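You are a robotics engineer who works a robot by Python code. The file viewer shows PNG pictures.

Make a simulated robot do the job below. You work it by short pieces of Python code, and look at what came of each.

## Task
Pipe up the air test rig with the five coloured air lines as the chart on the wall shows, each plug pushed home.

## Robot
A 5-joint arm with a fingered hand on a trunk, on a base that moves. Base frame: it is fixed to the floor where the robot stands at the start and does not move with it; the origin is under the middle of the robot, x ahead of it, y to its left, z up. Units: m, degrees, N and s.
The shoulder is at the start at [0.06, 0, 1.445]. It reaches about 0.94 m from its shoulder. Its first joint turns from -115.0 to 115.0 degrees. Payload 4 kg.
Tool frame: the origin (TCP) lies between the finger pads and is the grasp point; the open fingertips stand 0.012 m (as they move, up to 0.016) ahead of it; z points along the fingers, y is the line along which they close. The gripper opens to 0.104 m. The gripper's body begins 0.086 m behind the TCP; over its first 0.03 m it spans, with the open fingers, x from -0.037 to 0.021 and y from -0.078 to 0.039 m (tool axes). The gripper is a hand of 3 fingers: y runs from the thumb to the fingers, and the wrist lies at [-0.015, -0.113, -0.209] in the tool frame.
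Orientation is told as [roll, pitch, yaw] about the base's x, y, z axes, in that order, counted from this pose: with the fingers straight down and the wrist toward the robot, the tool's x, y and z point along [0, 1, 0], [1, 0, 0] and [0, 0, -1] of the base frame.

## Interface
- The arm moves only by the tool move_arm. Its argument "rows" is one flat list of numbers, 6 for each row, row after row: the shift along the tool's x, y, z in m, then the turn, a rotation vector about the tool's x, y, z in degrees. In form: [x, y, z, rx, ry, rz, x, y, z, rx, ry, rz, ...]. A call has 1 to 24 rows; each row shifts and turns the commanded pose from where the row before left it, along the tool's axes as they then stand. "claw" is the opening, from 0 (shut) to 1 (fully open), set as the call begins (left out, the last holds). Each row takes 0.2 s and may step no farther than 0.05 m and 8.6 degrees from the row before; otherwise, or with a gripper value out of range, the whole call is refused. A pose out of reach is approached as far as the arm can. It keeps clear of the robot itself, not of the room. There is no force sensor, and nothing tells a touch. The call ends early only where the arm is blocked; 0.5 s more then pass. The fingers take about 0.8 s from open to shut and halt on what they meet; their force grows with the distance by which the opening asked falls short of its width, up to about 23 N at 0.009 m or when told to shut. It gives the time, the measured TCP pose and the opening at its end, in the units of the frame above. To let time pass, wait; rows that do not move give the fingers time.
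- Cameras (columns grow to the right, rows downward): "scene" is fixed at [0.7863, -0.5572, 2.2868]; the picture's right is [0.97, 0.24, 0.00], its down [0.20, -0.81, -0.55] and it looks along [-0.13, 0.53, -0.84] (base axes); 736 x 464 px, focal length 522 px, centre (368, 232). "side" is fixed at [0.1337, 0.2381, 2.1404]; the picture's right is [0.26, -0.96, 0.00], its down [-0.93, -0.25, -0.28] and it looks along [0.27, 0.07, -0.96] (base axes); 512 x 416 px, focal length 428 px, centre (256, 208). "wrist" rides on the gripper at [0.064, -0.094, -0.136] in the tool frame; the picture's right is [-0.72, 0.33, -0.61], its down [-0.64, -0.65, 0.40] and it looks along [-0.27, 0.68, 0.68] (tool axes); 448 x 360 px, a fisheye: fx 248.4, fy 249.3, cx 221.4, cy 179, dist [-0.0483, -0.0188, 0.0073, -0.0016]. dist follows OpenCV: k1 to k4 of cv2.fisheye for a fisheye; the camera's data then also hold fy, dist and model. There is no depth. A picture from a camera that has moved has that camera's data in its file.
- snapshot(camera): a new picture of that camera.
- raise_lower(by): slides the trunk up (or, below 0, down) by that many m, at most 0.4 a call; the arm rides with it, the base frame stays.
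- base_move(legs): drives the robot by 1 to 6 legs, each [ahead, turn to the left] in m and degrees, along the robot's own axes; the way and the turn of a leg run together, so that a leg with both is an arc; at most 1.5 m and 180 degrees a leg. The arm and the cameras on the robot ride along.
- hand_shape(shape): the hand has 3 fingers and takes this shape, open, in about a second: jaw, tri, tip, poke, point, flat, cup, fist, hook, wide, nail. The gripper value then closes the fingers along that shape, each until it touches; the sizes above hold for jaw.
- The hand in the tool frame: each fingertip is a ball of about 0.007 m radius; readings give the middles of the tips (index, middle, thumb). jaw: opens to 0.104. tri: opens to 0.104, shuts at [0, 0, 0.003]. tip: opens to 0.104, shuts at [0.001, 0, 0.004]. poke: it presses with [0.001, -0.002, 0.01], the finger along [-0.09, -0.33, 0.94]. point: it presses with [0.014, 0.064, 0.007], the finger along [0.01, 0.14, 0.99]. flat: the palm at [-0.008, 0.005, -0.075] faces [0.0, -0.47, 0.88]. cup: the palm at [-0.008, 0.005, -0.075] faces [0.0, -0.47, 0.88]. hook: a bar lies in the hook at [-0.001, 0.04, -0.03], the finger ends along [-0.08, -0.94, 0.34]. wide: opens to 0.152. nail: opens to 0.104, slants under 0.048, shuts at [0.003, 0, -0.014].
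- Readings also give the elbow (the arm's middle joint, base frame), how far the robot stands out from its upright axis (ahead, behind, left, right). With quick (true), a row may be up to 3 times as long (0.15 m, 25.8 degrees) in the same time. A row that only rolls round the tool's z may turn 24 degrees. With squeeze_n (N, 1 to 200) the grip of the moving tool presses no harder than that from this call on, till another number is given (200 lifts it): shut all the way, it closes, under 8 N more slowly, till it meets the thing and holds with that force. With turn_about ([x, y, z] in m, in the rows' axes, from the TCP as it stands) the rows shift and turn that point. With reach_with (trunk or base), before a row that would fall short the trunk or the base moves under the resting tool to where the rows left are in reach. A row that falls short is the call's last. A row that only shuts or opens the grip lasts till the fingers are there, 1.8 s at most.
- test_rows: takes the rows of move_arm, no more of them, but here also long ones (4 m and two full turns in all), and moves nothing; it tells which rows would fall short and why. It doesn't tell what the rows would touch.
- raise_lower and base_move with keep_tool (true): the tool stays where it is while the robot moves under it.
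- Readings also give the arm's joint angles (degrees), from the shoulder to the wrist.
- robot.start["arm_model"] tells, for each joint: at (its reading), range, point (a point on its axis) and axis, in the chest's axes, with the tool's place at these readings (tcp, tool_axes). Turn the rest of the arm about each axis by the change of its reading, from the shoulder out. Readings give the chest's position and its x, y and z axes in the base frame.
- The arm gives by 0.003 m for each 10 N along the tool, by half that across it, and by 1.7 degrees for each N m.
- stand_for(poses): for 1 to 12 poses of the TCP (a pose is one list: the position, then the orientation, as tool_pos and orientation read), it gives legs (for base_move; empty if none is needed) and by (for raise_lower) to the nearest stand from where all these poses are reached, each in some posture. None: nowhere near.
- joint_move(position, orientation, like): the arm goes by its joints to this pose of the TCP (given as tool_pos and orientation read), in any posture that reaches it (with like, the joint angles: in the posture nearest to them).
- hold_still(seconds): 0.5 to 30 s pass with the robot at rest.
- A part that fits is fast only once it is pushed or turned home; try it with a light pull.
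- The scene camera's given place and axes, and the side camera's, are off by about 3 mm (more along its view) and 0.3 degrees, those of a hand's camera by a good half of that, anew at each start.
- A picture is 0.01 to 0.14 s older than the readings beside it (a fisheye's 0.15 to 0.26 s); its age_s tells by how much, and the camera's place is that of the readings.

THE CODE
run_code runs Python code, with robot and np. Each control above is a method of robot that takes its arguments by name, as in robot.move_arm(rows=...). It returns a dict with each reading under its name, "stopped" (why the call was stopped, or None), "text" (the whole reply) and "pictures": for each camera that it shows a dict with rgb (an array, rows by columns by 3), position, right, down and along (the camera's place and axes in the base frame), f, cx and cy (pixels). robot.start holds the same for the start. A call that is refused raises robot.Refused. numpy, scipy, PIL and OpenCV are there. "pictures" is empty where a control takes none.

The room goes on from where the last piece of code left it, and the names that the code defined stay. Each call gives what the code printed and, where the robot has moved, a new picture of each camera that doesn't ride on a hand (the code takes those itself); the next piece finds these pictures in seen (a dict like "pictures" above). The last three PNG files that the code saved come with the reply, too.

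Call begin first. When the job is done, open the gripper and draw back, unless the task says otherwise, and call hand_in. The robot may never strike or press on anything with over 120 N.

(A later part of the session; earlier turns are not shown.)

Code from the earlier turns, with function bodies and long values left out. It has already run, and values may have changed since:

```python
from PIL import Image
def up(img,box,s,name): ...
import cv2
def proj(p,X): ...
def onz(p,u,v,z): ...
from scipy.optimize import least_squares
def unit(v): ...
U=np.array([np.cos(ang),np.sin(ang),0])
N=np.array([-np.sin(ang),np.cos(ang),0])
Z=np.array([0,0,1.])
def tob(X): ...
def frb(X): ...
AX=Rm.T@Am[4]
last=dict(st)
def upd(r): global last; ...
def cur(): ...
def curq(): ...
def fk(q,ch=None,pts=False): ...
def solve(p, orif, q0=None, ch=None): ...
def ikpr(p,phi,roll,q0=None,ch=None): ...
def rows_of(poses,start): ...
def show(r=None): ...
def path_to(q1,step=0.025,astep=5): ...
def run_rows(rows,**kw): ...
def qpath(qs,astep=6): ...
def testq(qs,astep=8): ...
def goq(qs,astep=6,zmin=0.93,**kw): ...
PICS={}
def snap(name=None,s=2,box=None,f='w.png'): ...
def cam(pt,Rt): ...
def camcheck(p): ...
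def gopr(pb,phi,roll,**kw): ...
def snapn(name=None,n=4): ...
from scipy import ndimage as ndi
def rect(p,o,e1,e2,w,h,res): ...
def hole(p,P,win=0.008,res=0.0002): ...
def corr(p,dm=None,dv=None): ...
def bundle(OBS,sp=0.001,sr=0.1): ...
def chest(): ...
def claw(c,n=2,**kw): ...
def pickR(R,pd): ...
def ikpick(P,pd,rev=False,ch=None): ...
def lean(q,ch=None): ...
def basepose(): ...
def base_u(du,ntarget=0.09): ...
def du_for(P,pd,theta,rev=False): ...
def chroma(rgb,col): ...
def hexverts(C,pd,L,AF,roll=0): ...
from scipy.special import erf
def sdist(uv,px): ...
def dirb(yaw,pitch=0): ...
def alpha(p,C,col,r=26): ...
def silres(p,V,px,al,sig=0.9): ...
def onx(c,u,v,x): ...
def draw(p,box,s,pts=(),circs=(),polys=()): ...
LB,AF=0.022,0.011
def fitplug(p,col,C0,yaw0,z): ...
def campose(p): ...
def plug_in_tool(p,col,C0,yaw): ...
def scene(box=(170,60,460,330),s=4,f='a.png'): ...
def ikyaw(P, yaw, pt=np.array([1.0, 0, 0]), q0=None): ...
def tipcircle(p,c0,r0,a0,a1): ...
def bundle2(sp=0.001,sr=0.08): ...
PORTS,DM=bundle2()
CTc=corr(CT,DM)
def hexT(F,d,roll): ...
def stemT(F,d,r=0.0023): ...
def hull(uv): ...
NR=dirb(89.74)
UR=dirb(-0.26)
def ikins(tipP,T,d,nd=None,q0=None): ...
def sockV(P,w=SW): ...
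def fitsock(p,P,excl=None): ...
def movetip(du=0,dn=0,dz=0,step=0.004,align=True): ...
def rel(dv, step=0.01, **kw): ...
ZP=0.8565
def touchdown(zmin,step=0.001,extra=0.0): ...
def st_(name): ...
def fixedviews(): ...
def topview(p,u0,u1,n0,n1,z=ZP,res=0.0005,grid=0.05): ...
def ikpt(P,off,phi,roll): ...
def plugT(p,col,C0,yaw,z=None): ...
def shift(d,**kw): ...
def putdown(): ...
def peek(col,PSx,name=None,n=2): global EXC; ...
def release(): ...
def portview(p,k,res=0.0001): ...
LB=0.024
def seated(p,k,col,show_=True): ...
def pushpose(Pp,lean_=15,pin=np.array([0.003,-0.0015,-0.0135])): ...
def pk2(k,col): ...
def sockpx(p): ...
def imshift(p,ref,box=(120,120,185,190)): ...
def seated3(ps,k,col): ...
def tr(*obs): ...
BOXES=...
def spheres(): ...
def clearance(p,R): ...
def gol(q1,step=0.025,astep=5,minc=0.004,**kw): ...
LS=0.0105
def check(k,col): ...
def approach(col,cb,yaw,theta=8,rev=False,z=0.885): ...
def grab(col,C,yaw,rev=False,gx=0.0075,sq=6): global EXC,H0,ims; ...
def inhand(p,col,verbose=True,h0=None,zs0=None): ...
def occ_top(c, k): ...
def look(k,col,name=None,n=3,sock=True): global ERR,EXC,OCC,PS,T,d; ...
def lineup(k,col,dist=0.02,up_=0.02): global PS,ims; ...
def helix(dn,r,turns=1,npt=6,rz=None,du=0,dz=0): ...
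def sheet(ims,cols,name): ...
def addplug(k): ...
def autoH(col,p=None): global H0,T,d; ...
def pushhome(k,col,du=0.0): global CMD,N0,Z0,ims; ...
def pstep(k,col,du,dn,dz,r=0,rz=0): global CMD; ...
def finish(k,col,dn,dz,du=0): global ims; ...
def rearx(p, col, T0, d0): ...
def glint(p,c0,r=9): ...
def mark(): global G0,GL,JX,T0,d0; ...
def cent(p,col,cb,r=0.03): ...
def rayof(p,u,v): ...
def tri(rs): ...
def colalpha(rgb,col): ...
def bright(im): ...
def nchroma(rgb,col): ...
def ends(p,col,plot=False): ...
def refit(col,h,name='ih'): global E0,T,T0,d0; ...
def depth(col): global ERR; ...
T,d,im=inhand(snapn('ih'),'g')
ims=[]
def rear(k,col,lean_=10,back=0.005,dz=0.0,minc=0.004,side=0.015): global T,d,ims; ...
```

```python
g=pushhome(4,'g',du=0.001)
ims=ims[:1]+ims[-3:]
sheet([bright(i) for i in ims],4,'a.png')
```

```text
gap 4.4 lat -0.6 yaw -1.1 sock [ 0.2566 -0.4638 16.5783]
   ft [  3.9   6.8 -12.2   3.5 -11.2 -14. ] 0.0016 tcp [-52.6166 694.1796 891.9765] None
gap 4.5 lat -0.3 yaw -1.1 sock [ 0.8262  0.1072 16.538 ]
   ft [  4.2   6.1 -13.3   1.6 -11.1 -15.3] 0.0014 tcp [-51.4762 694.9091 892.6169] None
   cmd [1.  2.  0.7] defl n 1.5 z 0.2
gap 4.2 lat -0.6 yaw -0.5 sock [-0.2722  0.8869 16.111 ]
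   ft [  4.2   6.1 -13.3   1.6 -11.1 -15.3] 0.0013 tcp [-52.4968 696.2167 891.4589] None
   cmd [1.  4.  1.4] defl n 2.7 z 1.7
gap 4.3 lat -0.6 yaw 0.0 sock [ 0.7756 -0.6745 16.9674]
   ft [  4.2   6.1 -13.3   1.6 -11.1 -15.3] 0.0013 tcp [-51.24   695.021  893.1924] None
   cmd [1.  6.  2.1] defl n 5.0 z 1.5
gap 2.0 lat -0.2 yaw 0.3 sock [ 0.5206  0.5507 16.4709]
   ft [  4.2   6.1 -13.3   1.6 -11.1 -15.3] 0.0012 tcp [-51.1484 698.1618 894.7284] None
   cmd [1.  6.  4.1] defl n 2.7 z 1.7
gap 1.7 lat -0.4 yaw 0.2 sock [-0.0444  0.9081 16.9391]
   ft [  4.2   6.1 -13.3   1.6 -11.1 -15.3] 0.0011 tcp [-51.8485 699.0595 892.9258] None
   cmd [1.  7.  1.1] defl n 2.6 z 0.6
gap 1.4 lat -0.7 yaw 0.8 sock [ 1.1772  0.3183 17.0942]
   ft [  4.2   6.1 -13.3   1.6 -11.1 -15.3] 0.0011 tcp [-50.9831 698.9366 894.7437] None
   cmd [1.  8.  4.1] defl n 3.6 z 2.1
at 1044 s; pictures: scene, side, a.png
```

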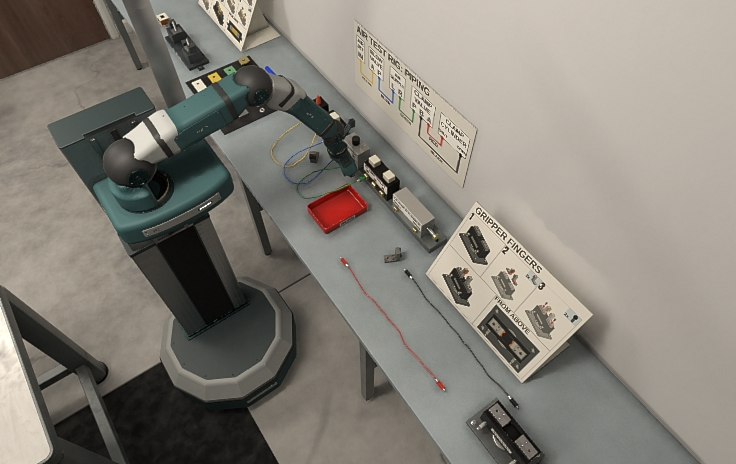

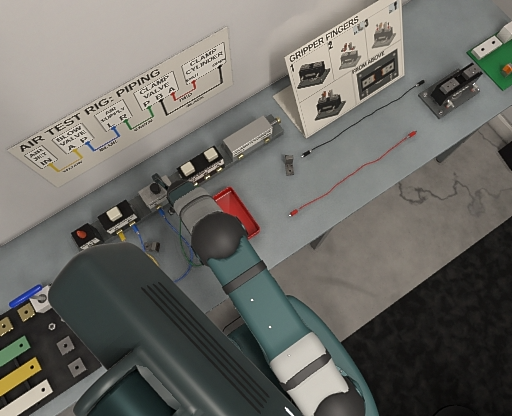

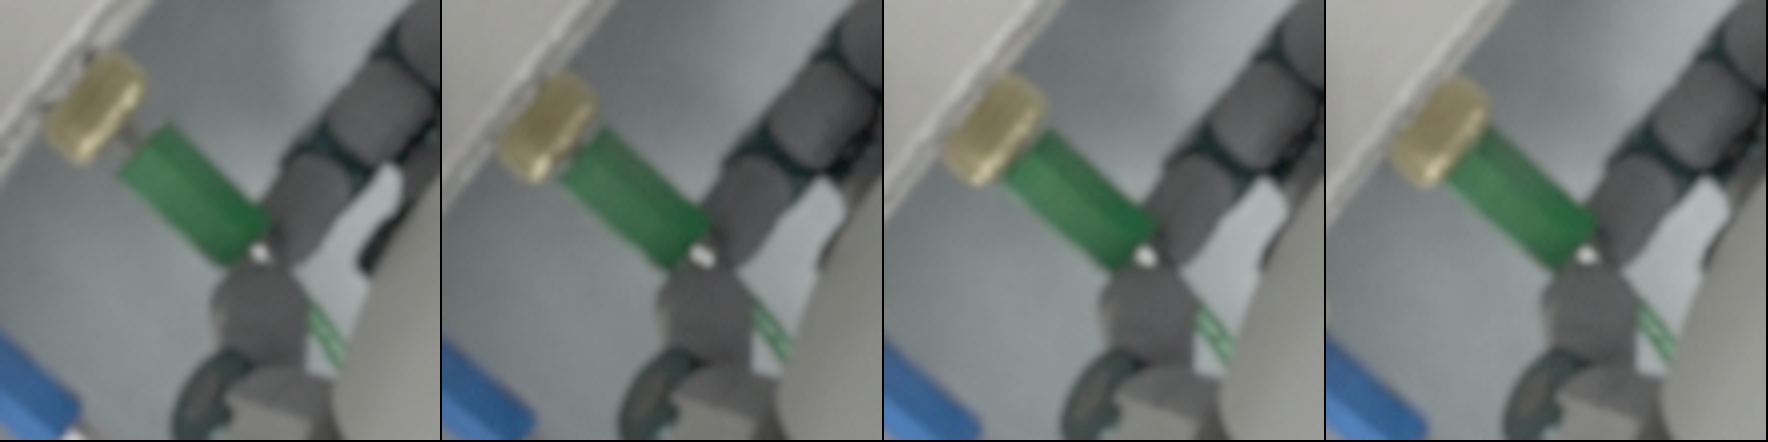

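```python
def release():
    claw(0.22,n=3,squeeze_n=200)
    rel(-0.006*NR+0.003*UR+0.011*Z,step=0.005); rel(-0.012*NR+0.006*UR+0.03*Z,step=0.01)
ims=[]
pstep(4,'g',0,0.002,-0.0005,r=0.001,rz=0.0015)
finish(4,'g',0.0068,0.002,du=-0.0005)
gopr([-0.04,0.55,1.03],180,86)
base_u(0.55)
sc,sd=fixedviews()
Image.fromarray(topview(sc,-0.45,0.98,0.34,0.82,res=0.0008)).save('c.png')
```

```text
gap 1.2 lat -0.5 yaw 2.5 sock [ 0.3331  0.1275 17.1332]
   ft [  4.2   6.1 -13.3   1.5 -10.  -14.4] 0.0009 tcp [-50.7206 699.2246 894.241 ] None
   cmd [ 1.  10.   3.6] defl n 5.0 z 2.4
gap 1.3 lat -0.3 yaw 1.5 sock [ 0.3786  0.6518 16.7126]
   ft [  4.2   6.1 -13.3   3.2 -10.3 -14.4] 0.0009 tcp [-51.3146 698.608  894.1997] None
gap 1.2 lat -0.5 yaw 0.1 sock [-0.0857  0.5559 16.8948]
   ft [  4.2   6.1 -13.3   3.2 -10.3 -14.4] 0.0009 tcp [-52.2772 697.4872 894.0994] None
clear (0.0294, 'p5', 14) t 1054.1 stop None tcp(b) [-0.0356  0.6659  0.9518] ori [-0.8, 37.0, -41.2] open 0.0231 q [-87.9  64.5  80.6  35.1  88.4] base [-0.0777  0.0902] -40.1 chestz 1.3477
gap 1.2 lat -0.1 yaw -2.3 sock [-0.1593 -0.519  16.5882]
clear (0.0602, 'p5', 14) t 1056.3 stop None tcp(b) [-0.0412  0.5502  1.0302] ori [0.3, 37.0, -37.9] open 0.0231 q [-87.9  42.2 113.   24.2  85.8] base [-0.0777  0.0902] -40.1 chestz 1.3474
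t 1059.5 stop None tcp(b) [0.515  0.5507 1.0294] ori [0.2, 37.0, -38.3] open 0.0231 q [-88.   42.2 113.   24.3  85.8] base [0.4755 0.0902] -40.7 chestz 1.3483
at 1060 s; pictures: scene, side, a.png, c.png
```

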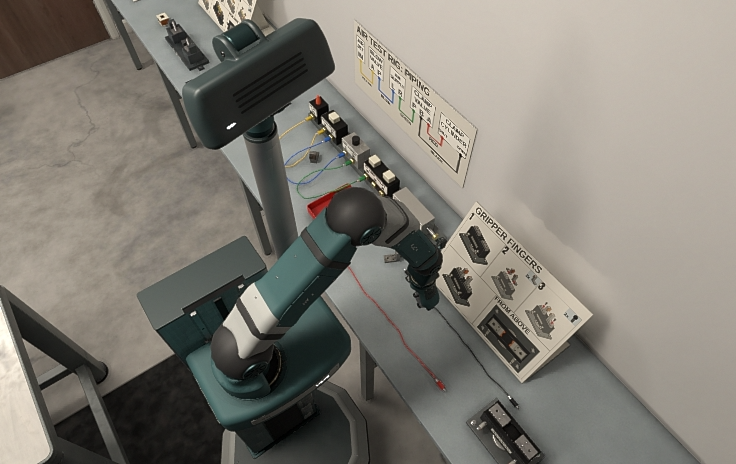

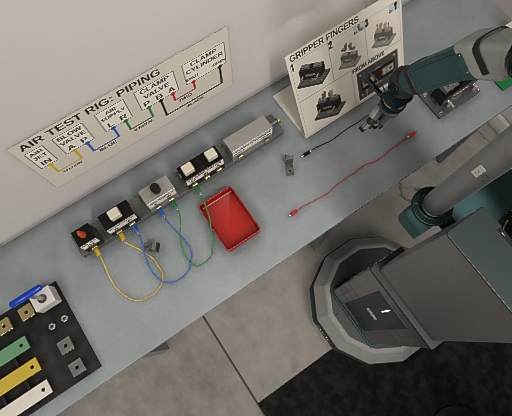

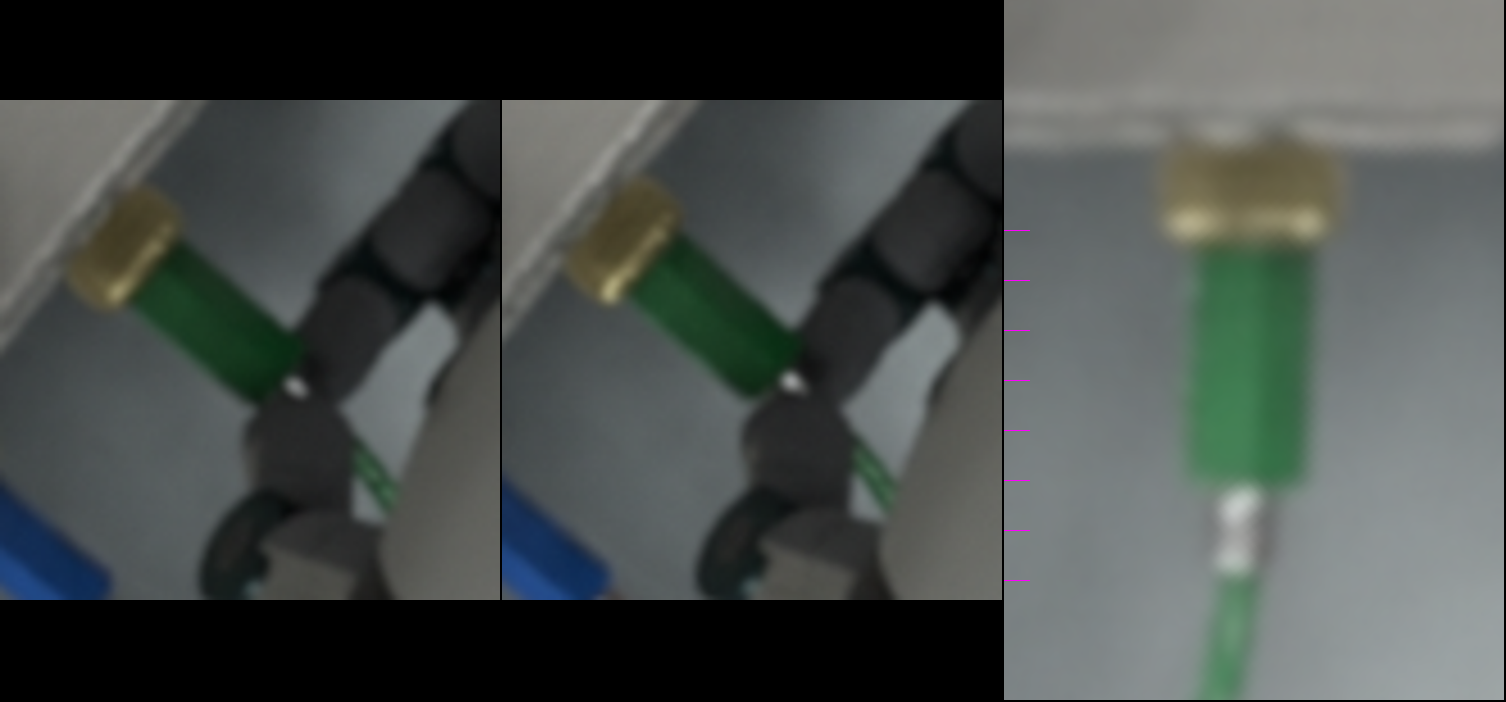

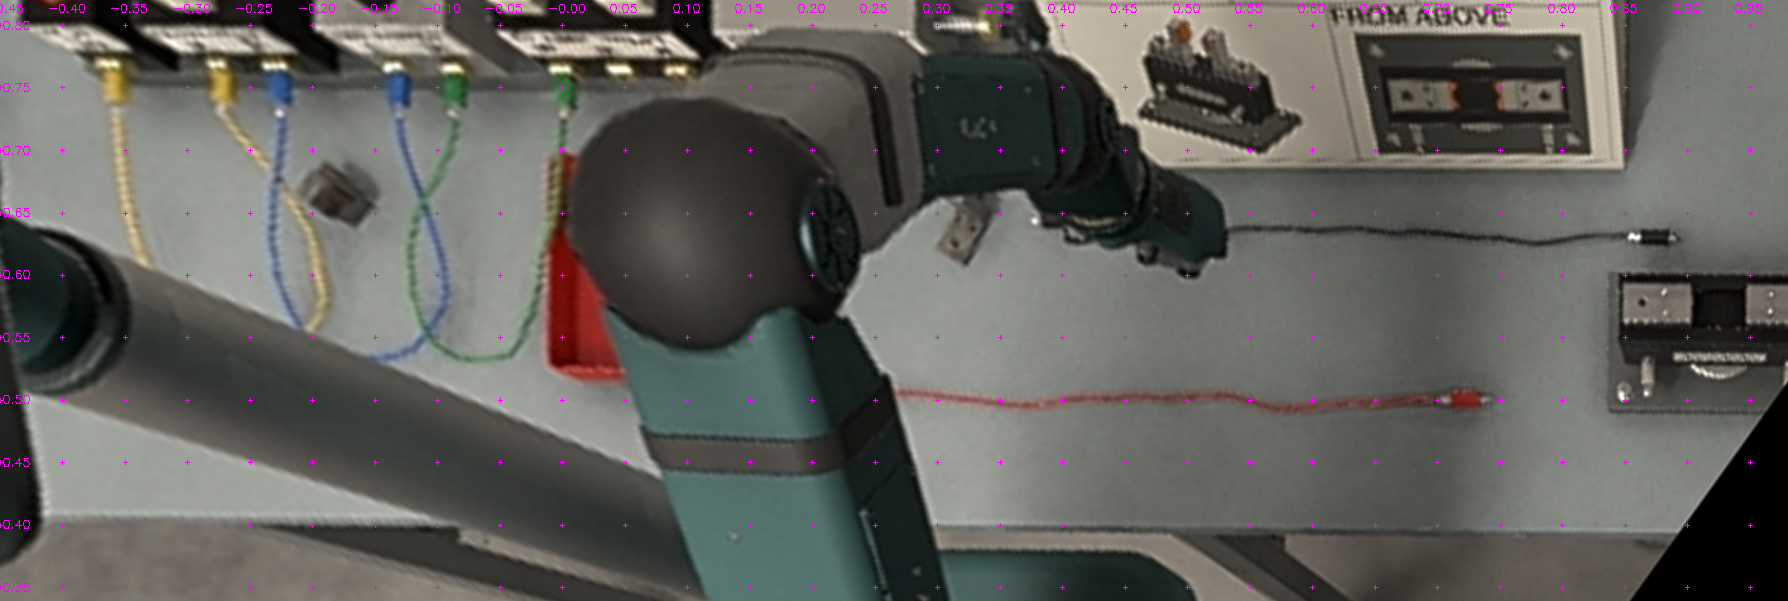

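```python
claw(0.25)
P=frb([0.396,0.638,0.885]); du=du_for(P,dirb(180),8,False); print(du)
if abs(du)>0.012: base_u(du)
for z in (0.955,0.885,0.843):
    q,e=ikpick(frb([0.4035,0.638,z]),dirb(180),False); print(z,q,e,lean(q),clearance(*fk(q)))
q,e=ikyaw(frb([0.43,0.56,1.0]),160); gol(q)
q,e=ikpick(frb([0.408,0.63,0.955]),dirb(180),False); gol(q)
q,e=ikpick(frb([0.412,0.638,0.888]),dirb(180),False); gol(q); upd(robot.hold_still(seconds=0.5))
p=snapn('ap'); up(p['rgb'],(0,0,448,360),2,'w.png')
C=frb([0.396,0.638,ZP])
Image.fromarray(bright(draw(p,(120,170,250,290),6,polys=[hull(proj(corr(p,DM),hexverts(C,dirb(180),LB,AF)))]))).save('a.png')
```

```text
-0.015359041433471596
t 1060.8 stop None tcp(b) [0.4954 0.5495 1.03  ] ori [0.2, 36.7, -38.2] open 0.0267 q [-88.   42.2 113.   24.3  85.8] base [0.4584 0.0922] -40.2 chestz 1.3481
0.955 [-99.4196  57.929  107.1628 -22.6814  11.8738] 1.3969544245433551e-11 7.2106095404492185 (0.0393, 'sign2', 14)
0.885 [-99.4196  69.0584  99.9253 -26.5732  11.8737] 1.176836406102666e-12 7.2105907028448595 (0.0117, 'sign1', 15)
0.843 [-99.4196  75.8525  94.4559 -27.8979  11.8737] 4.96269692007445e-12 7.210579400305555 (0.0049, 'sign1', 15)
clear (0.0868, 'sign2', 14) t 1064.8 stop None tcp(b) [0.4325 0.5611 1.0007] ori [-0.2, 37.4, 29.4] open 0.0267 q [-97.   51.7  98.8  29.6  26.9] base [0.459  0.0922] -40.3 chestz 1.3488
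clear (0.041, 'sign2', 14) t 1066.9 stop None tcp(b) [0.4089 0.6295 0.953 ] ori [7.4, 0.4, 49.3] open 0.0267 q [-99.5  57.5 109.  -24.   12. ] base [0.459  0.0922] -40.3 chestz 1.3488
clear (0.0124, 'sign1', 15) t 1068.0 stop None tcp(b) [0.4127 0.6369 0.8885] ori [6.9, -0.1, 49.2] open 0.0267 q [-98.9  68.3 100.9 -27.1  11.3] base [0.459  0.0922] -40.3 chestz 1.3488
at 1069 s; pictures: scene, side, w.png, a.png
```

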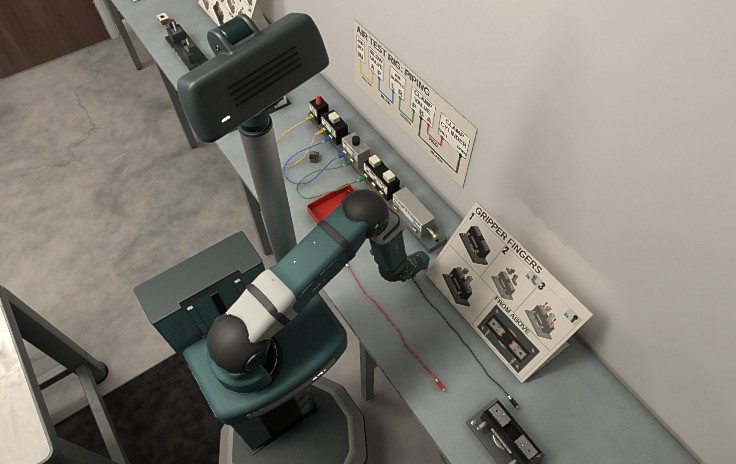

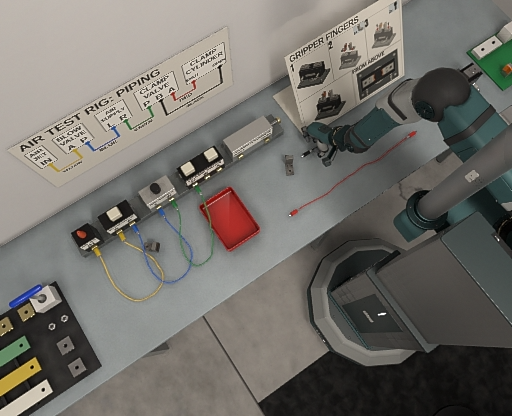

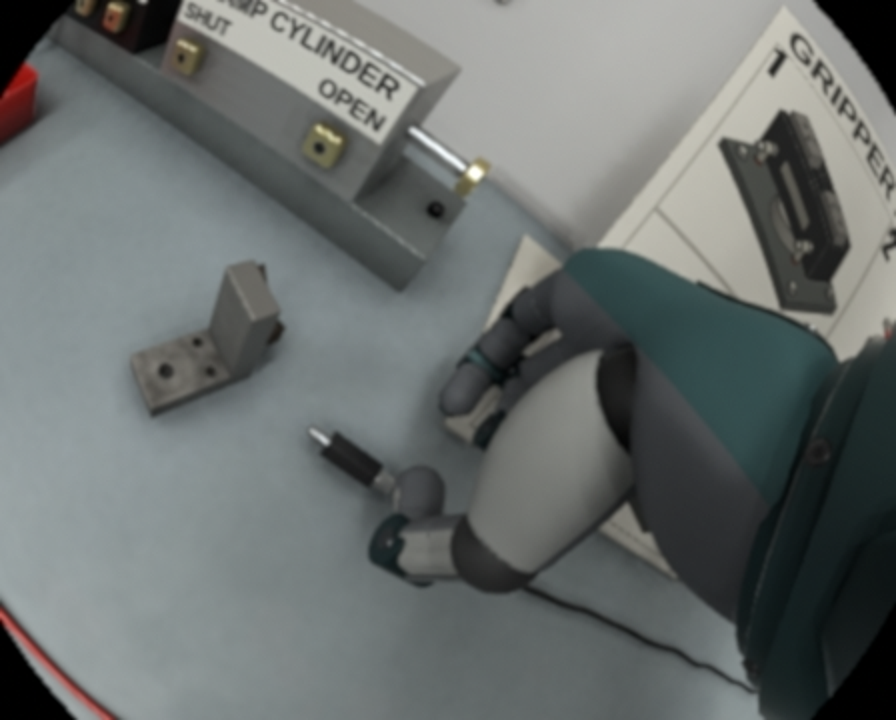

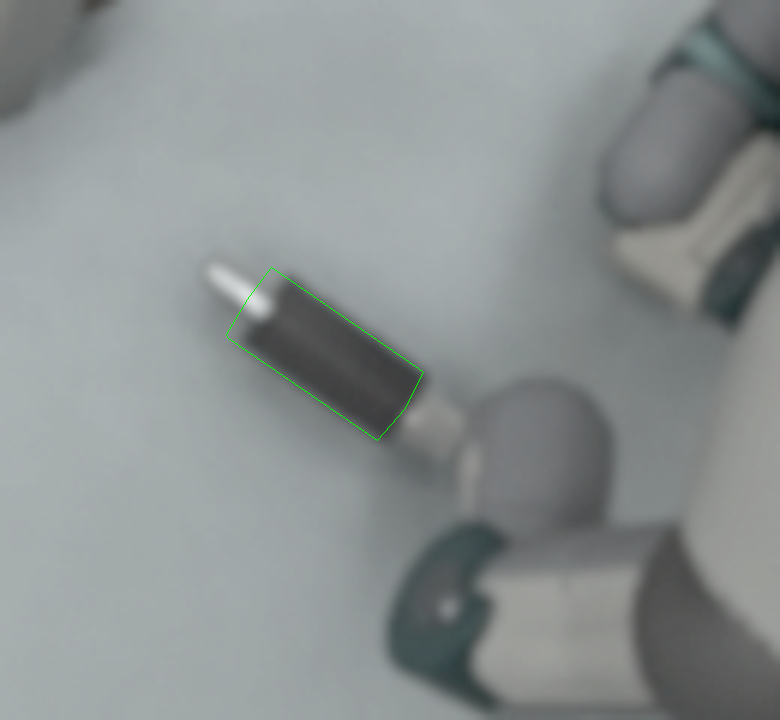

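```python
_chroma=chroma
def chroma(rgb,col):
    if col!='k': return _chroma(rgb,col)
    m=rgb.astype(float).mean(-1); return np.clip(KT-m,0,None)
g=p['rgb'].astype(float).mean(2); print(g[222:236,168:186].round())
print('finger',g[190:204,224:236].mean(),'thumb',g[238:252,204:218].mean())
print('sign corner',tob(onz(corr(p,DM),222.3,210,0.852)))
KT=62
C,yaw,t,im=plugT(p,'k',frb([0.397,0.638,ZP]),180)
Image.fromarray(bright(draw(p,(120,170,250,290),6,polys=[hull(proj(corr(p,DM),hexverts(C,dirb(yaw),LB,AF)))]))).save('a.png')
```

```text
[[ 39.  38.  37.  37.  36.  35.  36.  41.  53.  69.  84.  97. 108. 111. 112. 111. 111. 112.]
 [ 42.  40.  38.  36.  36.  35.  34.  34.  37.  46.  61.  78.  93. 103. 108. 108. 109. 111.]
 [ 41.  42.  40.  38.  36.  35.  35.  34.  33.  33.  40.  55.  73.  87.  97. 103. 106. 108.]
 [ 38.  40.  40.  39.  37.  36.  35.  34.  32.  32.  31.  37.  48.  64.  76.  89.  99. 106.]
 [ 34.  36.  38.  39.  38.  36.  35.  33.  32.  32.  31.  30.  33.  40.  51.  67.  85.  97.]
 [ 31.  32.  34.  37.  37.  38.  36.  34.  33.  32.  30.  30.  28.  29.  33.  45.  63.  80.]
 [ 29.  30.  31.  34.  35.  38.  37.  35.  34.  33.  31.  30.  28.  27.  27.  31.  42.  57.]
 [ 28.  28.  30.  31.  31.  34.  35.  36.  36.  34.  32.  30.  28.  27.  27.  26.  28.  36.]
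 [ 29.  28.  29.  29.  30.  30.  32.  34.  36.  36.  34.  32.  29.  27.  28.  26.  25.  27.]
 [ 30.  28.  28.  29.  29.  29.  30.  31.  34.  35.  35.  33.  30.  29.  27.  26.  26.  25.]
 [ 40.  32.  29.  28.  28.  28.  28.  29.  30.  32.  34.  34.  32.  31.  30.  27.  26.  26.]
 [ 56.  44.  34.  30.  28.  28.  28.  29.  28.  30.  31.  32.  32.  32.  31.  29.  26.  26.]
 [ 69.  59.  48.  39.  32.  28.  28.  27.  27.  28.  28.  30.  30.  32.  32.  30.  29.  27.]
 [ 78.  72.  65.  55.  43.  34.  28.  26.  27.  27.  27.  27.  28.  30.  31.  31.  31.  29.]]
finger 73.76984126984127 thumb 66.45408163265306
sign corner [0.429  0.6862 0.852 ]
plug(b) [0.3983 0.6381 0.8565] yaw 178.1 cost 13.6 in tool [ 0.0111 -0.0002  0.0337] [0.9926 0.0306 0.1178]
at 1069 s; pictures: a.png
```

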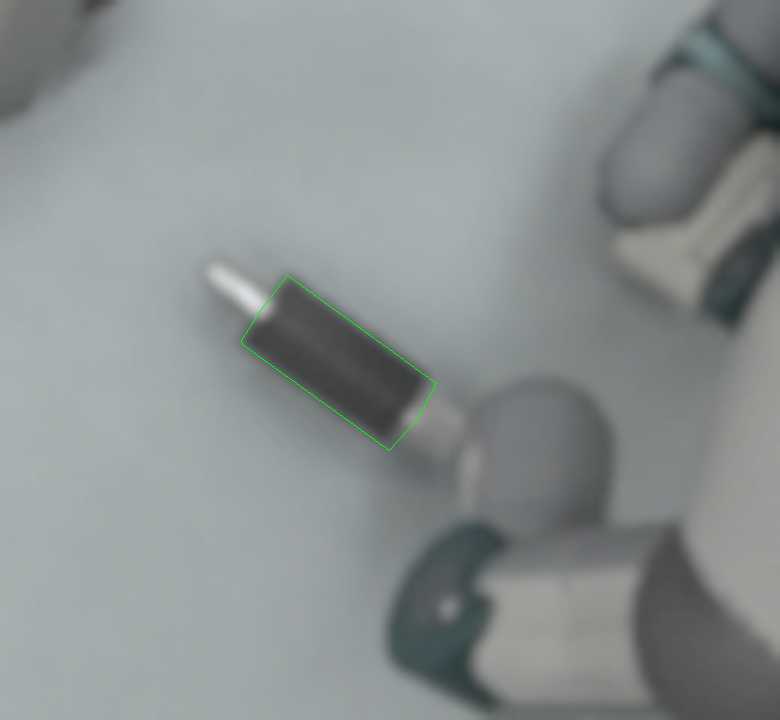

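```python
BOXES['sign1']=(0.428,0.85,0.685,0.9,0.85,0.868); BOXES['sign1b']=(0.428,0.85,0.695,0.9,0.85,0.9)
def chroma(rgb,col):
    if col!='k': return _chroma(rgb,col)
    m=rgb.astype(float).mean(-1); return np.clip(KR*np.percentile(m,6)+3-m,0,None)
KR=1.9
G=np.array([0.0075,-0.001,-0.0125]); pd=dirb(yaw)
q,e=ikpick(C,pd,False); R=fk(q)[1]; P=C-R@G; P[2]=0.850
q,e=ikpick(P,pd,False); print('lean',lean(q),q,e)
gol(ikpick(P+0.015*Z,pd,False)[0],step=0.012); gol(q,step=0.008); upd(robot.hold_still(seconds=0.5))
p=snapn('gr0'); C2,yw,t,im=plugT(p,'k',C,yaw); Image.fromarray(bright(im)).save('a.png')
t,R=campose(p); dv=C2-R@G-t; print(tob(dv), tob(C-R@G-t))
```

```text
lean 8.842129123449 [-99.617   74.7855  95.494  -28.1661  14.4947] 5.7620574978045624e-12
clear (0.0155, 'sign1b', 15) t 1069.5 stop None tcp(b) [0.4044 0.6399 0.8649] ori [8.7, 0.6, 47.7] open 0.0267 q [-99.7  72.3  97.2 -27.1  14.4] base [0.459  0.0922] -40.3 chestz 1.3488
clear (0.0093, 'sign1', 15) t 1070.5 stop None tcp(b) [0.4049 0.6379 0.8496] ori [8.8, -0.1, 47.7] open 0.0267 q [-99.6  74.9  95.8 -28.9  14.3] base [0.459  0.0922] -40.3 chestz 1.3488
plug(b) [0.4008 0.638  0.8565] yaw 177.9 cost 49.2 in tool [ 0.0064 -0.0007 -0.0067] [0.9885 0.0043 0.1511]
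[ 0.0002  0.0003 -0.0058] [-0.0023  0.0004 -0.0058]
at 1071 s; pictures: scene, side, a.png
```

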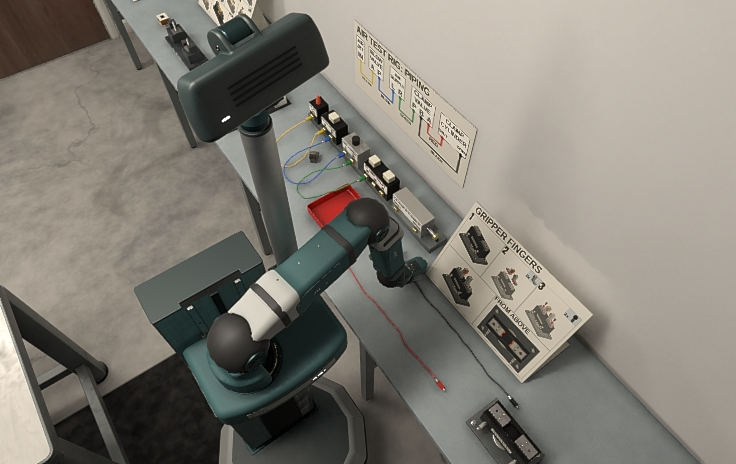

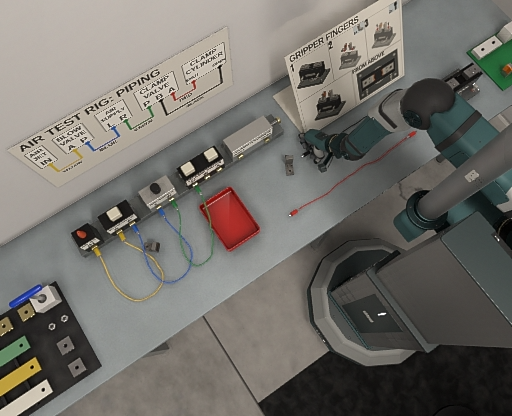

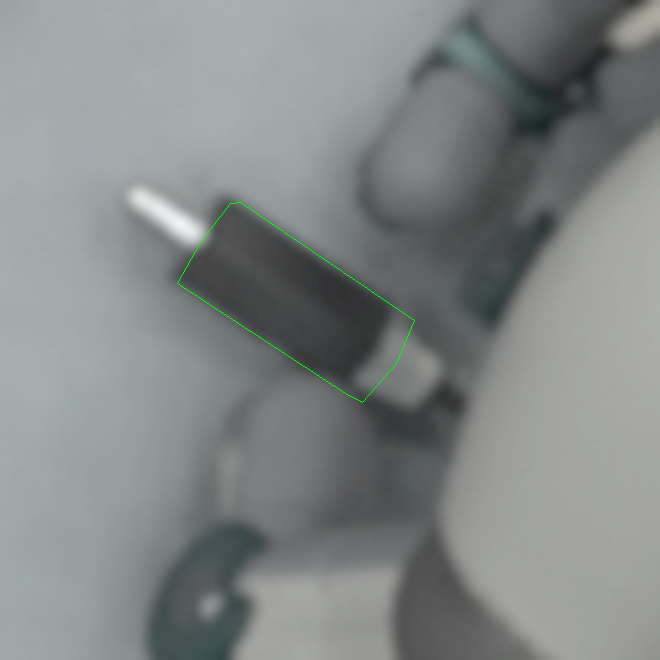

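```python
ims=[]
shift(-0.001*U-0.003*Z); touchdown(0.8418)
claw(0.0,n=1,squeeze_n=6); st_('gr2')
shift(0.016*Z-0.002*N,step=0.008); st_('gr3')
claw(0.0,n=1,squeeze_n=7); shift(0.02*Z-0.015*N); st_('gr4')
print(autoH('k')); H0=0.12; T,d,im=inhand(snapn('ih'),'k'); ims.append(cv2.resize(im,(540,540)))
sheet([bright(i) for i in ims],2,'a.png')
```

```text
0.845 [False False False]; 0.8448 [False False False]; 0.843 [False False False]; 0.8421 [False False False]; 0.8419 [False False False]; 0.8421 [False False False]; 0.842 [False False False]; 0.8419 [False False False]; 0.8418 [False False False]; [[0.002, 0.0203, -0.0142], [-0.0091, -0.0036, -0.0472], [0.0018, -0.0211, -0.0146]]
gr2 0.0119 [[0.0039, 0.008, -0.0143], [-0.0082, -0.0039, -0.0471], [0.0019, -0.0184, -0.0157]] 0.8415
gr3 0.0086 [[0.0044, 0.008, -0.013], [-0.0087, -0.0017, -0.0539], [0.0032, -0.0169, -0.0149]] 0.8527
gr4 0.0086 [[0.0044, 0.008, -0.013], [-0.0087, -0.0017, -0.0539], [0.0032, -0.0169, -0.0149]] 0.874
nn [0.048 0.996 0.076] auto H0 0.013
0.012854664880955668
inhand x [ 0.0185 -0.0045 -0.0128  0.0035  0.1494 -2.3269] tip [ 0.0289 -0.0044 -0.009 ] h 0.120 cost 7.9
at 1082 s; pictures: scene, side, a.png
```

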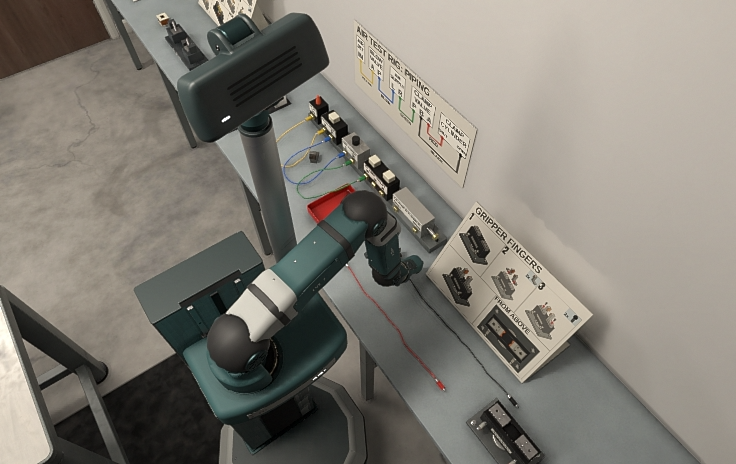

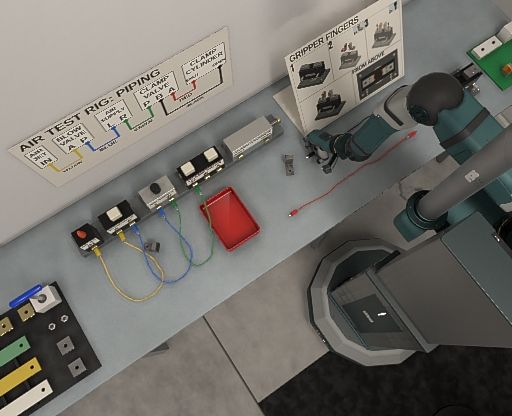

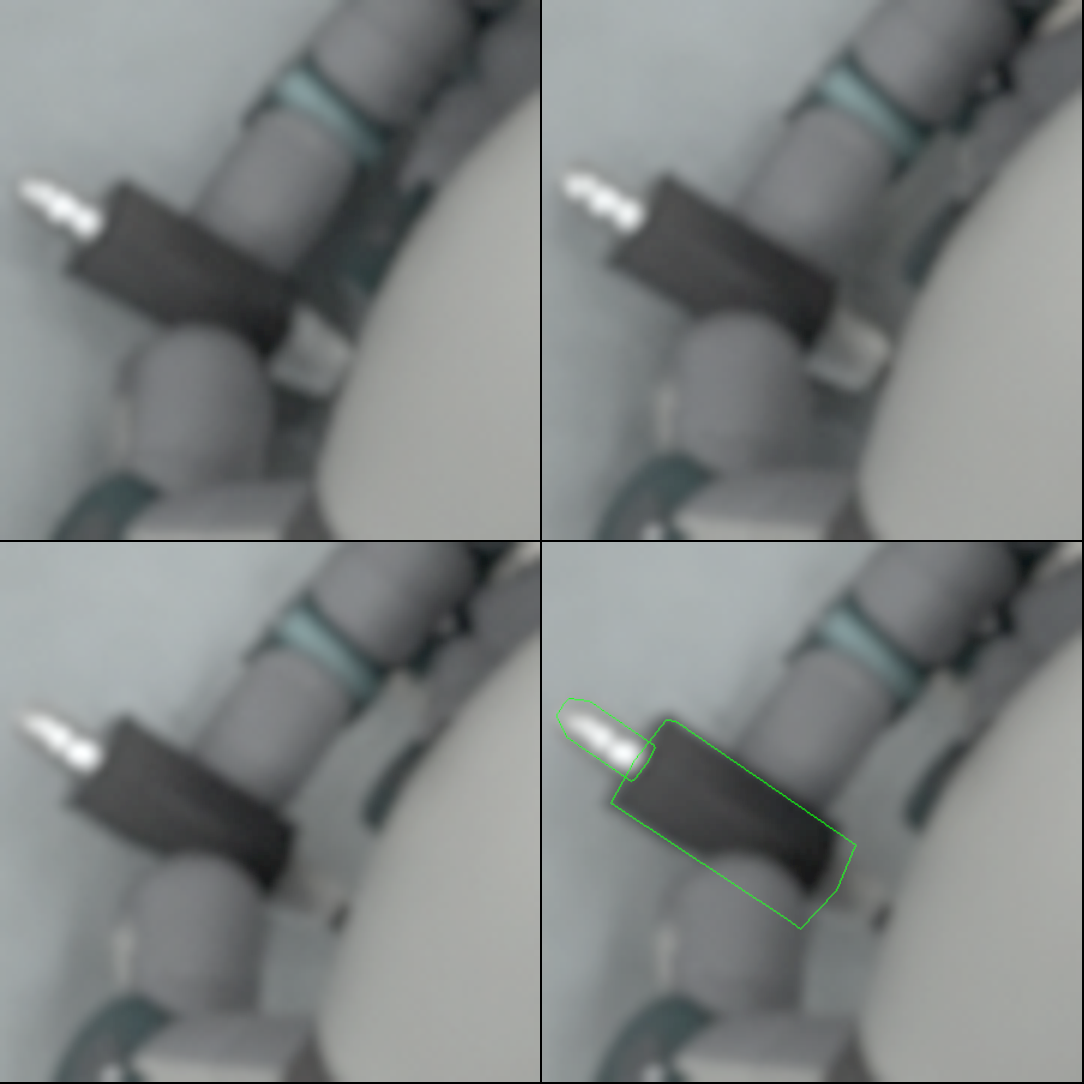

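```python
def touchdown(zmin,step=0.001,extra=0.0):
    upd(robot.hold_still(seconds=0.5)); f0=np.array(last['fingertips']); n=int(round((cur()[0][2]-0.8415)/step))
    for i in range(n):
        shift(-step*Z); f1=np.array(last['fingertips']); ch=np.abs(f1-f0).max(1)>0
        print(round(cur()[0][2],4),ch.any(),end='; ')
        if ch.any() and cur()[0][2]<0.8445: break
    print(last['fingertips'])
q,e=ikpick(frb([0.40,0.585,0.93]),dirb(183),False); gol(q)
q,e=ikyaw(frb([0.375,0.54,0.96]),188); print(q); gol(q)
base_u(-0.30)
upd(robot.hold_still(seconds=0.5))
sc,sd=fixedviews()
Image.fromarray(topview(sc,-0.2,0.98,0.34,0.82,res=0.0008)).save('c.png')
```

```text
clear (0.0477, 'br2', 13) t 1083.6 stop None tcp(b) [0.3999 0.5864 0.9306] ori [6.4, 0.5, 52.5] open 0.0091 q [-101.4   59.6  114.1  -31.    10.5] base [0.4599 0.09  ] -40.6 chestz 1.3465
[-105.7192   57.8081   95.4552   26.7367    7.546 ]
clear (0.0653, 'br2', 13) t 1086.1 stop None tcp(b) [0.3757 0.5402 0.9583] ori [0.1, 37.0, 57.5] open 0.0089 q [-105.6   57.6   95.9   26.3    7.6] base [0.4599 0.09  ] -40.6 chestz 1.3465
t 1088.4 stop None tcp(b) [0.0726 0.5386 0.9602] ori [0.3, 37.1, 57.9] open 0.0097 q [-105.6   57.6   95.9   26.3    7.6] base [0.1572 0.0914] -40.4 chestz 1.3471
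at 1089 s; pictures: scene, side, c.png
```

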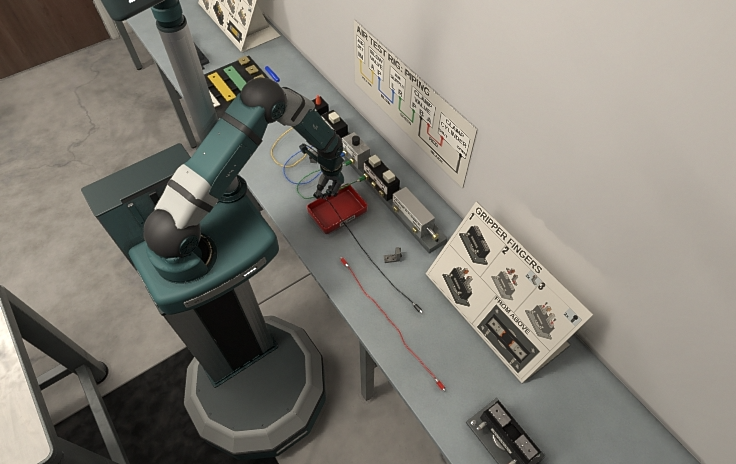

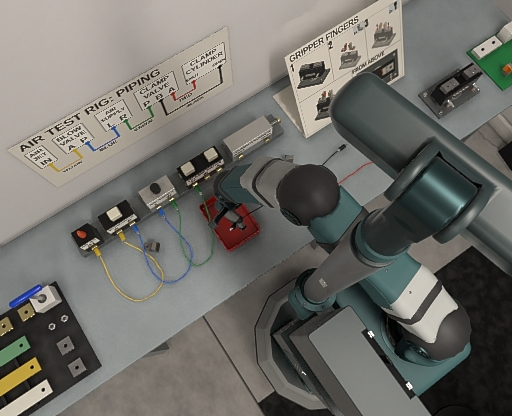

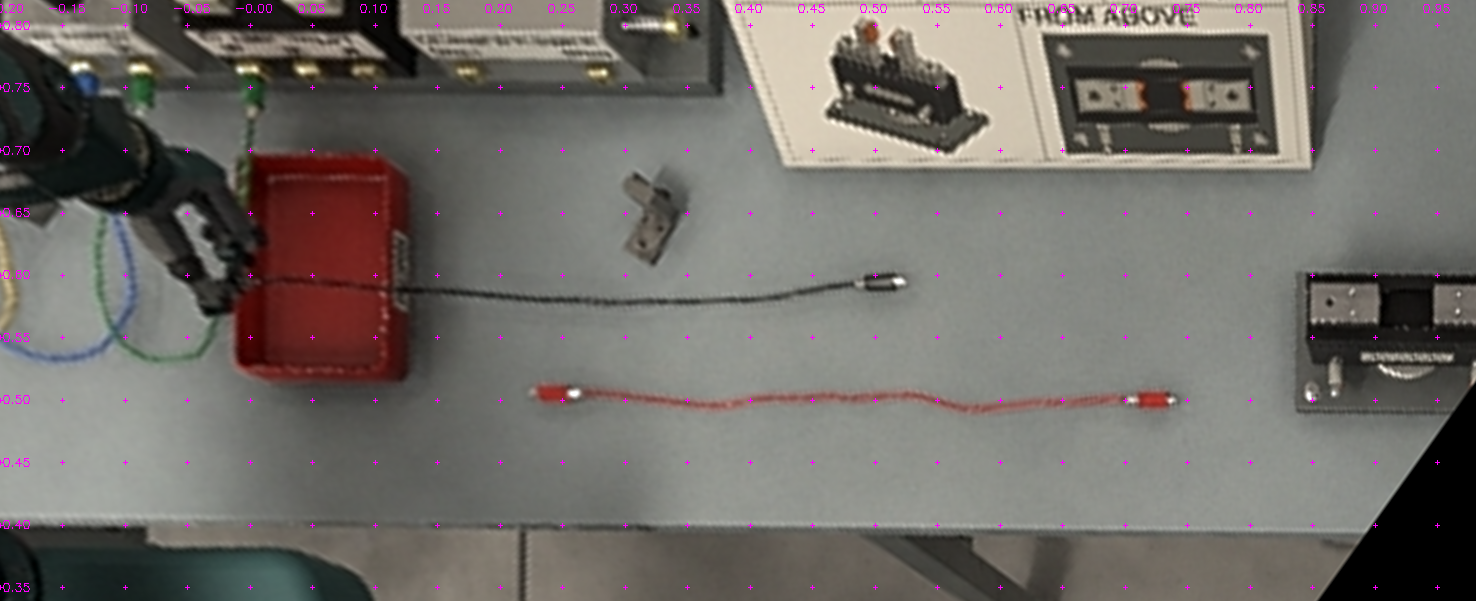

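```python
upd(robot.base_move(legs=[[-0.105,0]],keep_tool=True)); show()
q,e=ikyaw(frb([0.065,0.47,0.96]),196); gol(q,step=0.015)
q,e=ikyaw(frb([0.065,0.56,0.96]),165); gol(q,step=0.015)
q,e=ikyaw(frb([0.072,0.63,0.955]),125); gol(q,step=0.015)
q,e=ikyaw(frb([0.078,0.668,0.94]),90); gol(q,step=0.015); upd(robot.hold_still(seconds=0.5))
sc,sd=fixedviews()
Image.fromarray(topview(sc,-0.2,0.98,0.34,0.82,res=0.0008)).save('c.png')
p=snapn('ih'); print(autoH('k',p)); H0=0.06; T,d,im=inhand(p,'k'); sheet([bright(im),bright(draw(p,(180,175,270,265),5))],2,'a.png')
```

```text
t 1091.8 stop None tcp(b) [0.0726 0.5397 0.9601] ori [0.1, 37.2, 57.8] open 0.0106 q [-93.5  56.1  99.9  23.8  -4.6] base [0.054  0.0887] -40.4 chestz 1.3472
clear (0.0665, 'tray', 13) t 1093.8 stop None tcp(b) [0.0656 0.4692 0.9593] ori [0.1, 37.3, 65.8] open 0.0106 q [-95.8  51.2 114.2  14.4 -10.2] base [0.054  0.0888] -40.4 chestz 1.3472
clear (0.066, 'tray', 13) t 1095.5 stop None tcp(b) [0.0649 0.5593 0.9597] ori [-0.3, 37.9, 34.2] open 0.0106 q [-92.7  57.4  96.3  26.7  18.1] base [0.054  0.0888] -40.4 chestz 1.3472
clear (0.0606, 'cv', 3) t 1097.5 stop None tcp(b) [0.0723 0.6311 0.9532] ori [-0.1, 37.1, -5.5] open 0.0106 q [-90.2  62.8  84.5  32.5  55.3] base [0.054  0.0888] -40.4 chestz 1.3472
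clear (0.0465, 'tray', 13) t 1099.7 stop None tcp(b) [0.0787 0.6683 0.9418] ori [-0.4, 37.0, -40.5] open 0.0107 q [-89.8  66.   79.4  34.6  89.8] base [0.054  0.0888] -40.4 chestz 1.3472
nn [0.0497 0.9938 0.0994] auto H0 -0.092
-0.0915175005774157
inhand x [ 0.0179 -0.0042 -0.0121  0.045   0.0415 56.0169] tip [ 0.0283 -0.0031 -0.011 ] h 0.060 cost 19.8
at 1101 s; pictures: scene, side, c.png, a.png
```

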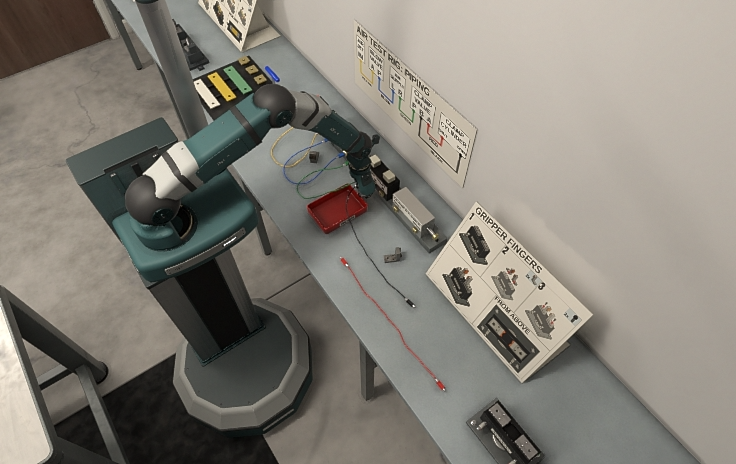

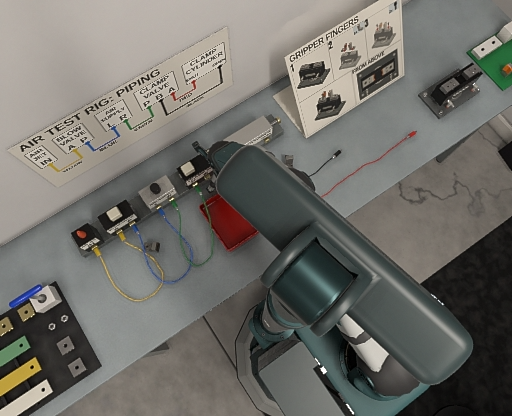

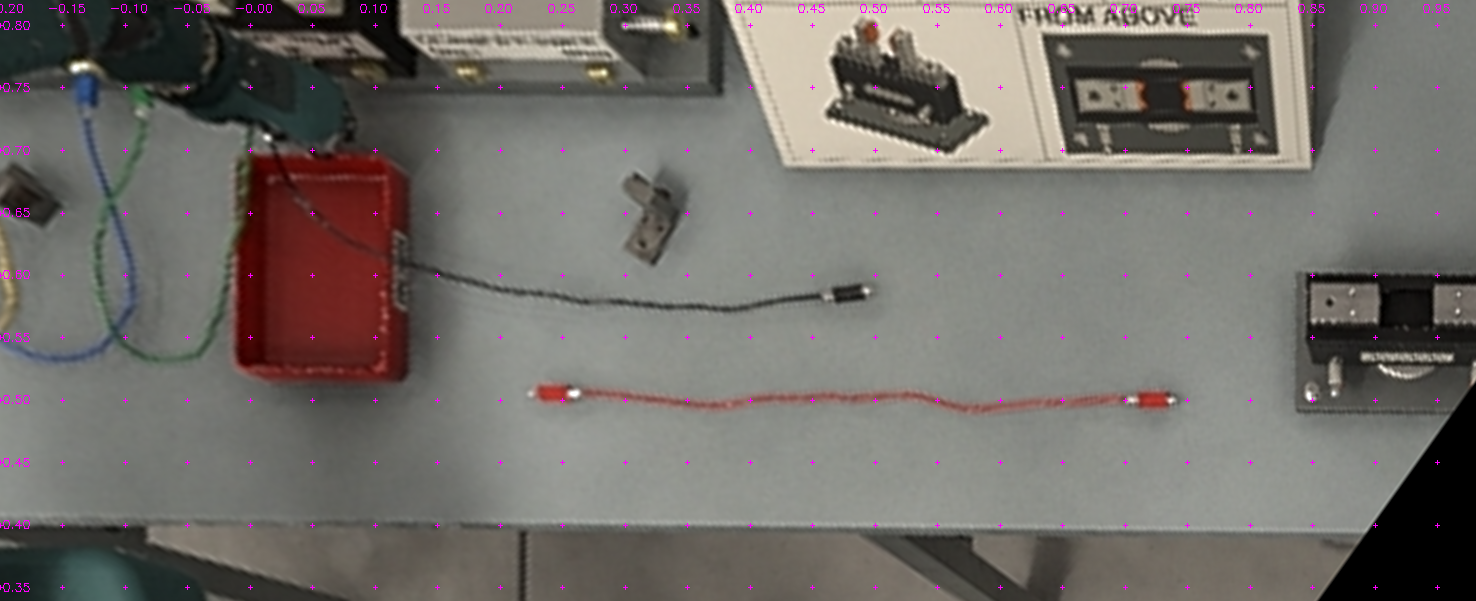

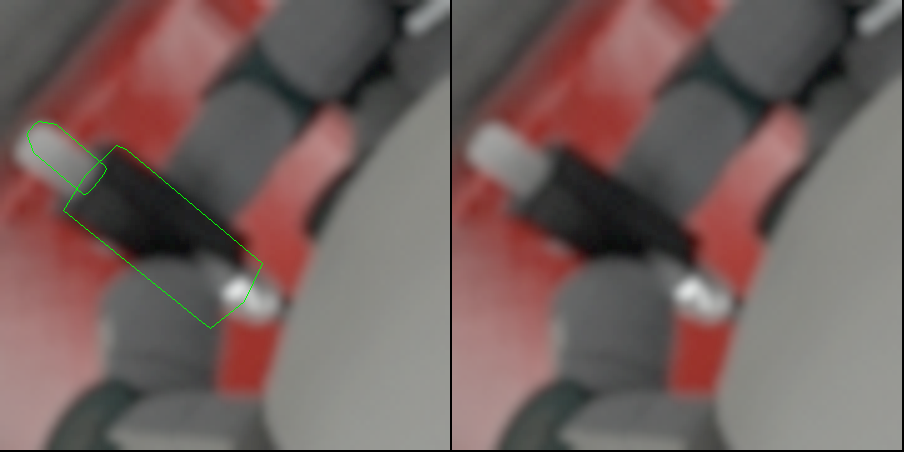

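```python
print(LS,LB,AF)
def cyl(a,b,r,n=12):
    ax=unit(b-a); e1=unit(np.cross(ax,[0,0,1.])); e2=np.cross(ax,e1); an=np.arange(n)*2*np.pi/n; c=r*(np.cos(an)[:,None]*e1+np.sin(an)[:,None]*e2); return np.r_[a+c,b+c]
def inhand_red(p,h0):
    ft=np.array(p['last']['fingertips']); mid=(ft[0]+ft[2])/2; nn=unit(ft[0]-ft[2]); nn=unit([0,nn[1],0.5*nn[2]])
    xs,yy=np.meshgrid(np.arange(178,242),np.arange(192,246)); px=np.stack([xs.ravel(),yy.ravel()],1).astype(float)
    rgb=p['rgb'][yy,xs].astype(float).reshape(-1,3); red=rgb[:,0]-rgb[:,1]; im=red.reshape(xs.shape); fg=np.maximum(ndi.maximum_filter(ndi.gaussian_filter(im,0.7),7),20).ravel(); al=1-(red/fg).clip(0,1)
    th=proj(CTc,ft[2]); ix=proj(CTc,ft[0]+[0,0.003,0]); keep=(np.hypot(*(px-th).T)>16)&(np.hypot(*(px-ix).T)>16)&~((px[:,1]>th[1])&(np.abs(px[:,0]-th[0])<15))&~((px[:,0]>ix[0])&(px[:,1]<ix[1]))&(px[:,0]+0.35*px[:,1]<319)
    def par(x):
        d=unit([1,x[3],x[4]]); return np.array([0.003,x[1],x[2]])+d*(x[0]-0.003)/d[0],d
    def polys(x):
        F,d=par(x); return [proj(CTc,cyl(F,F-d*LB,x[5])),proj(CTc,cyl(F,F+d*(LS-0.0005),x[6])),proj(CTc,cyl(F-d*LB,F-d*(LB+0.008),x[7]))]
    x0=[0.019,mid[1],mid[2]+0.001,-0.02,h0,0.0058,0.0027,0.0035]
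    keep&=np.min([sdist(q,px) for q in polys(x0)],0)<6; px,al=px[keep],al[keep]
    def f(x):
        F,d=par(x); sd=np.min([sdist(q,px) for q in polys(x)],0)
        return np.r_[0.5*(1-erf(sd/1.6))-al,(np.array([0.003,x[1],x[2]])-mid)@nn/0.0001,(d@AX-h0)/0.002]
    s=least_squares(f,x0,x_scale=[1e-3,1e-3,1e-3,.05,.05,1e-3,1e-3,1e-3],loss='soft_l1',f_scale=0.4); F,d=par(s.x)
    print(s.x,'tip',F+d*LS,'cost',s.cost,'perp',d@unit(ft[0]-ft[2]))
    return F+d*LS,d,draw(p,(180,175,270,265),5,polys=[hull(q) for q in polys(s.x)])
ims=[]
for h in (0.03,0.1):
    T,d,im=inhand_red(p,h); ims.append(bright(im))
sheet(ims,2,'a.png')
```

```text
0.0105 0.024 0.011
[ 0.0204 -0.0042 -0.0133 -0.0394  0.0675  0.0058  0.0031  0.0033] tip [ 0.0309 -0.0053 -0.0114] cost 17.036720184757346 perp 0.017160578550563726
[ 0.0204 -0.0042 -0.0134 -0.0011  0.1271  0.0058  0.0031  0.0032] tip [ 0.0309 -0.0042 -0.0098] cost 17.40807650640205 perp 0.060713750667024724
at 1101 s; pictures: a.png
```

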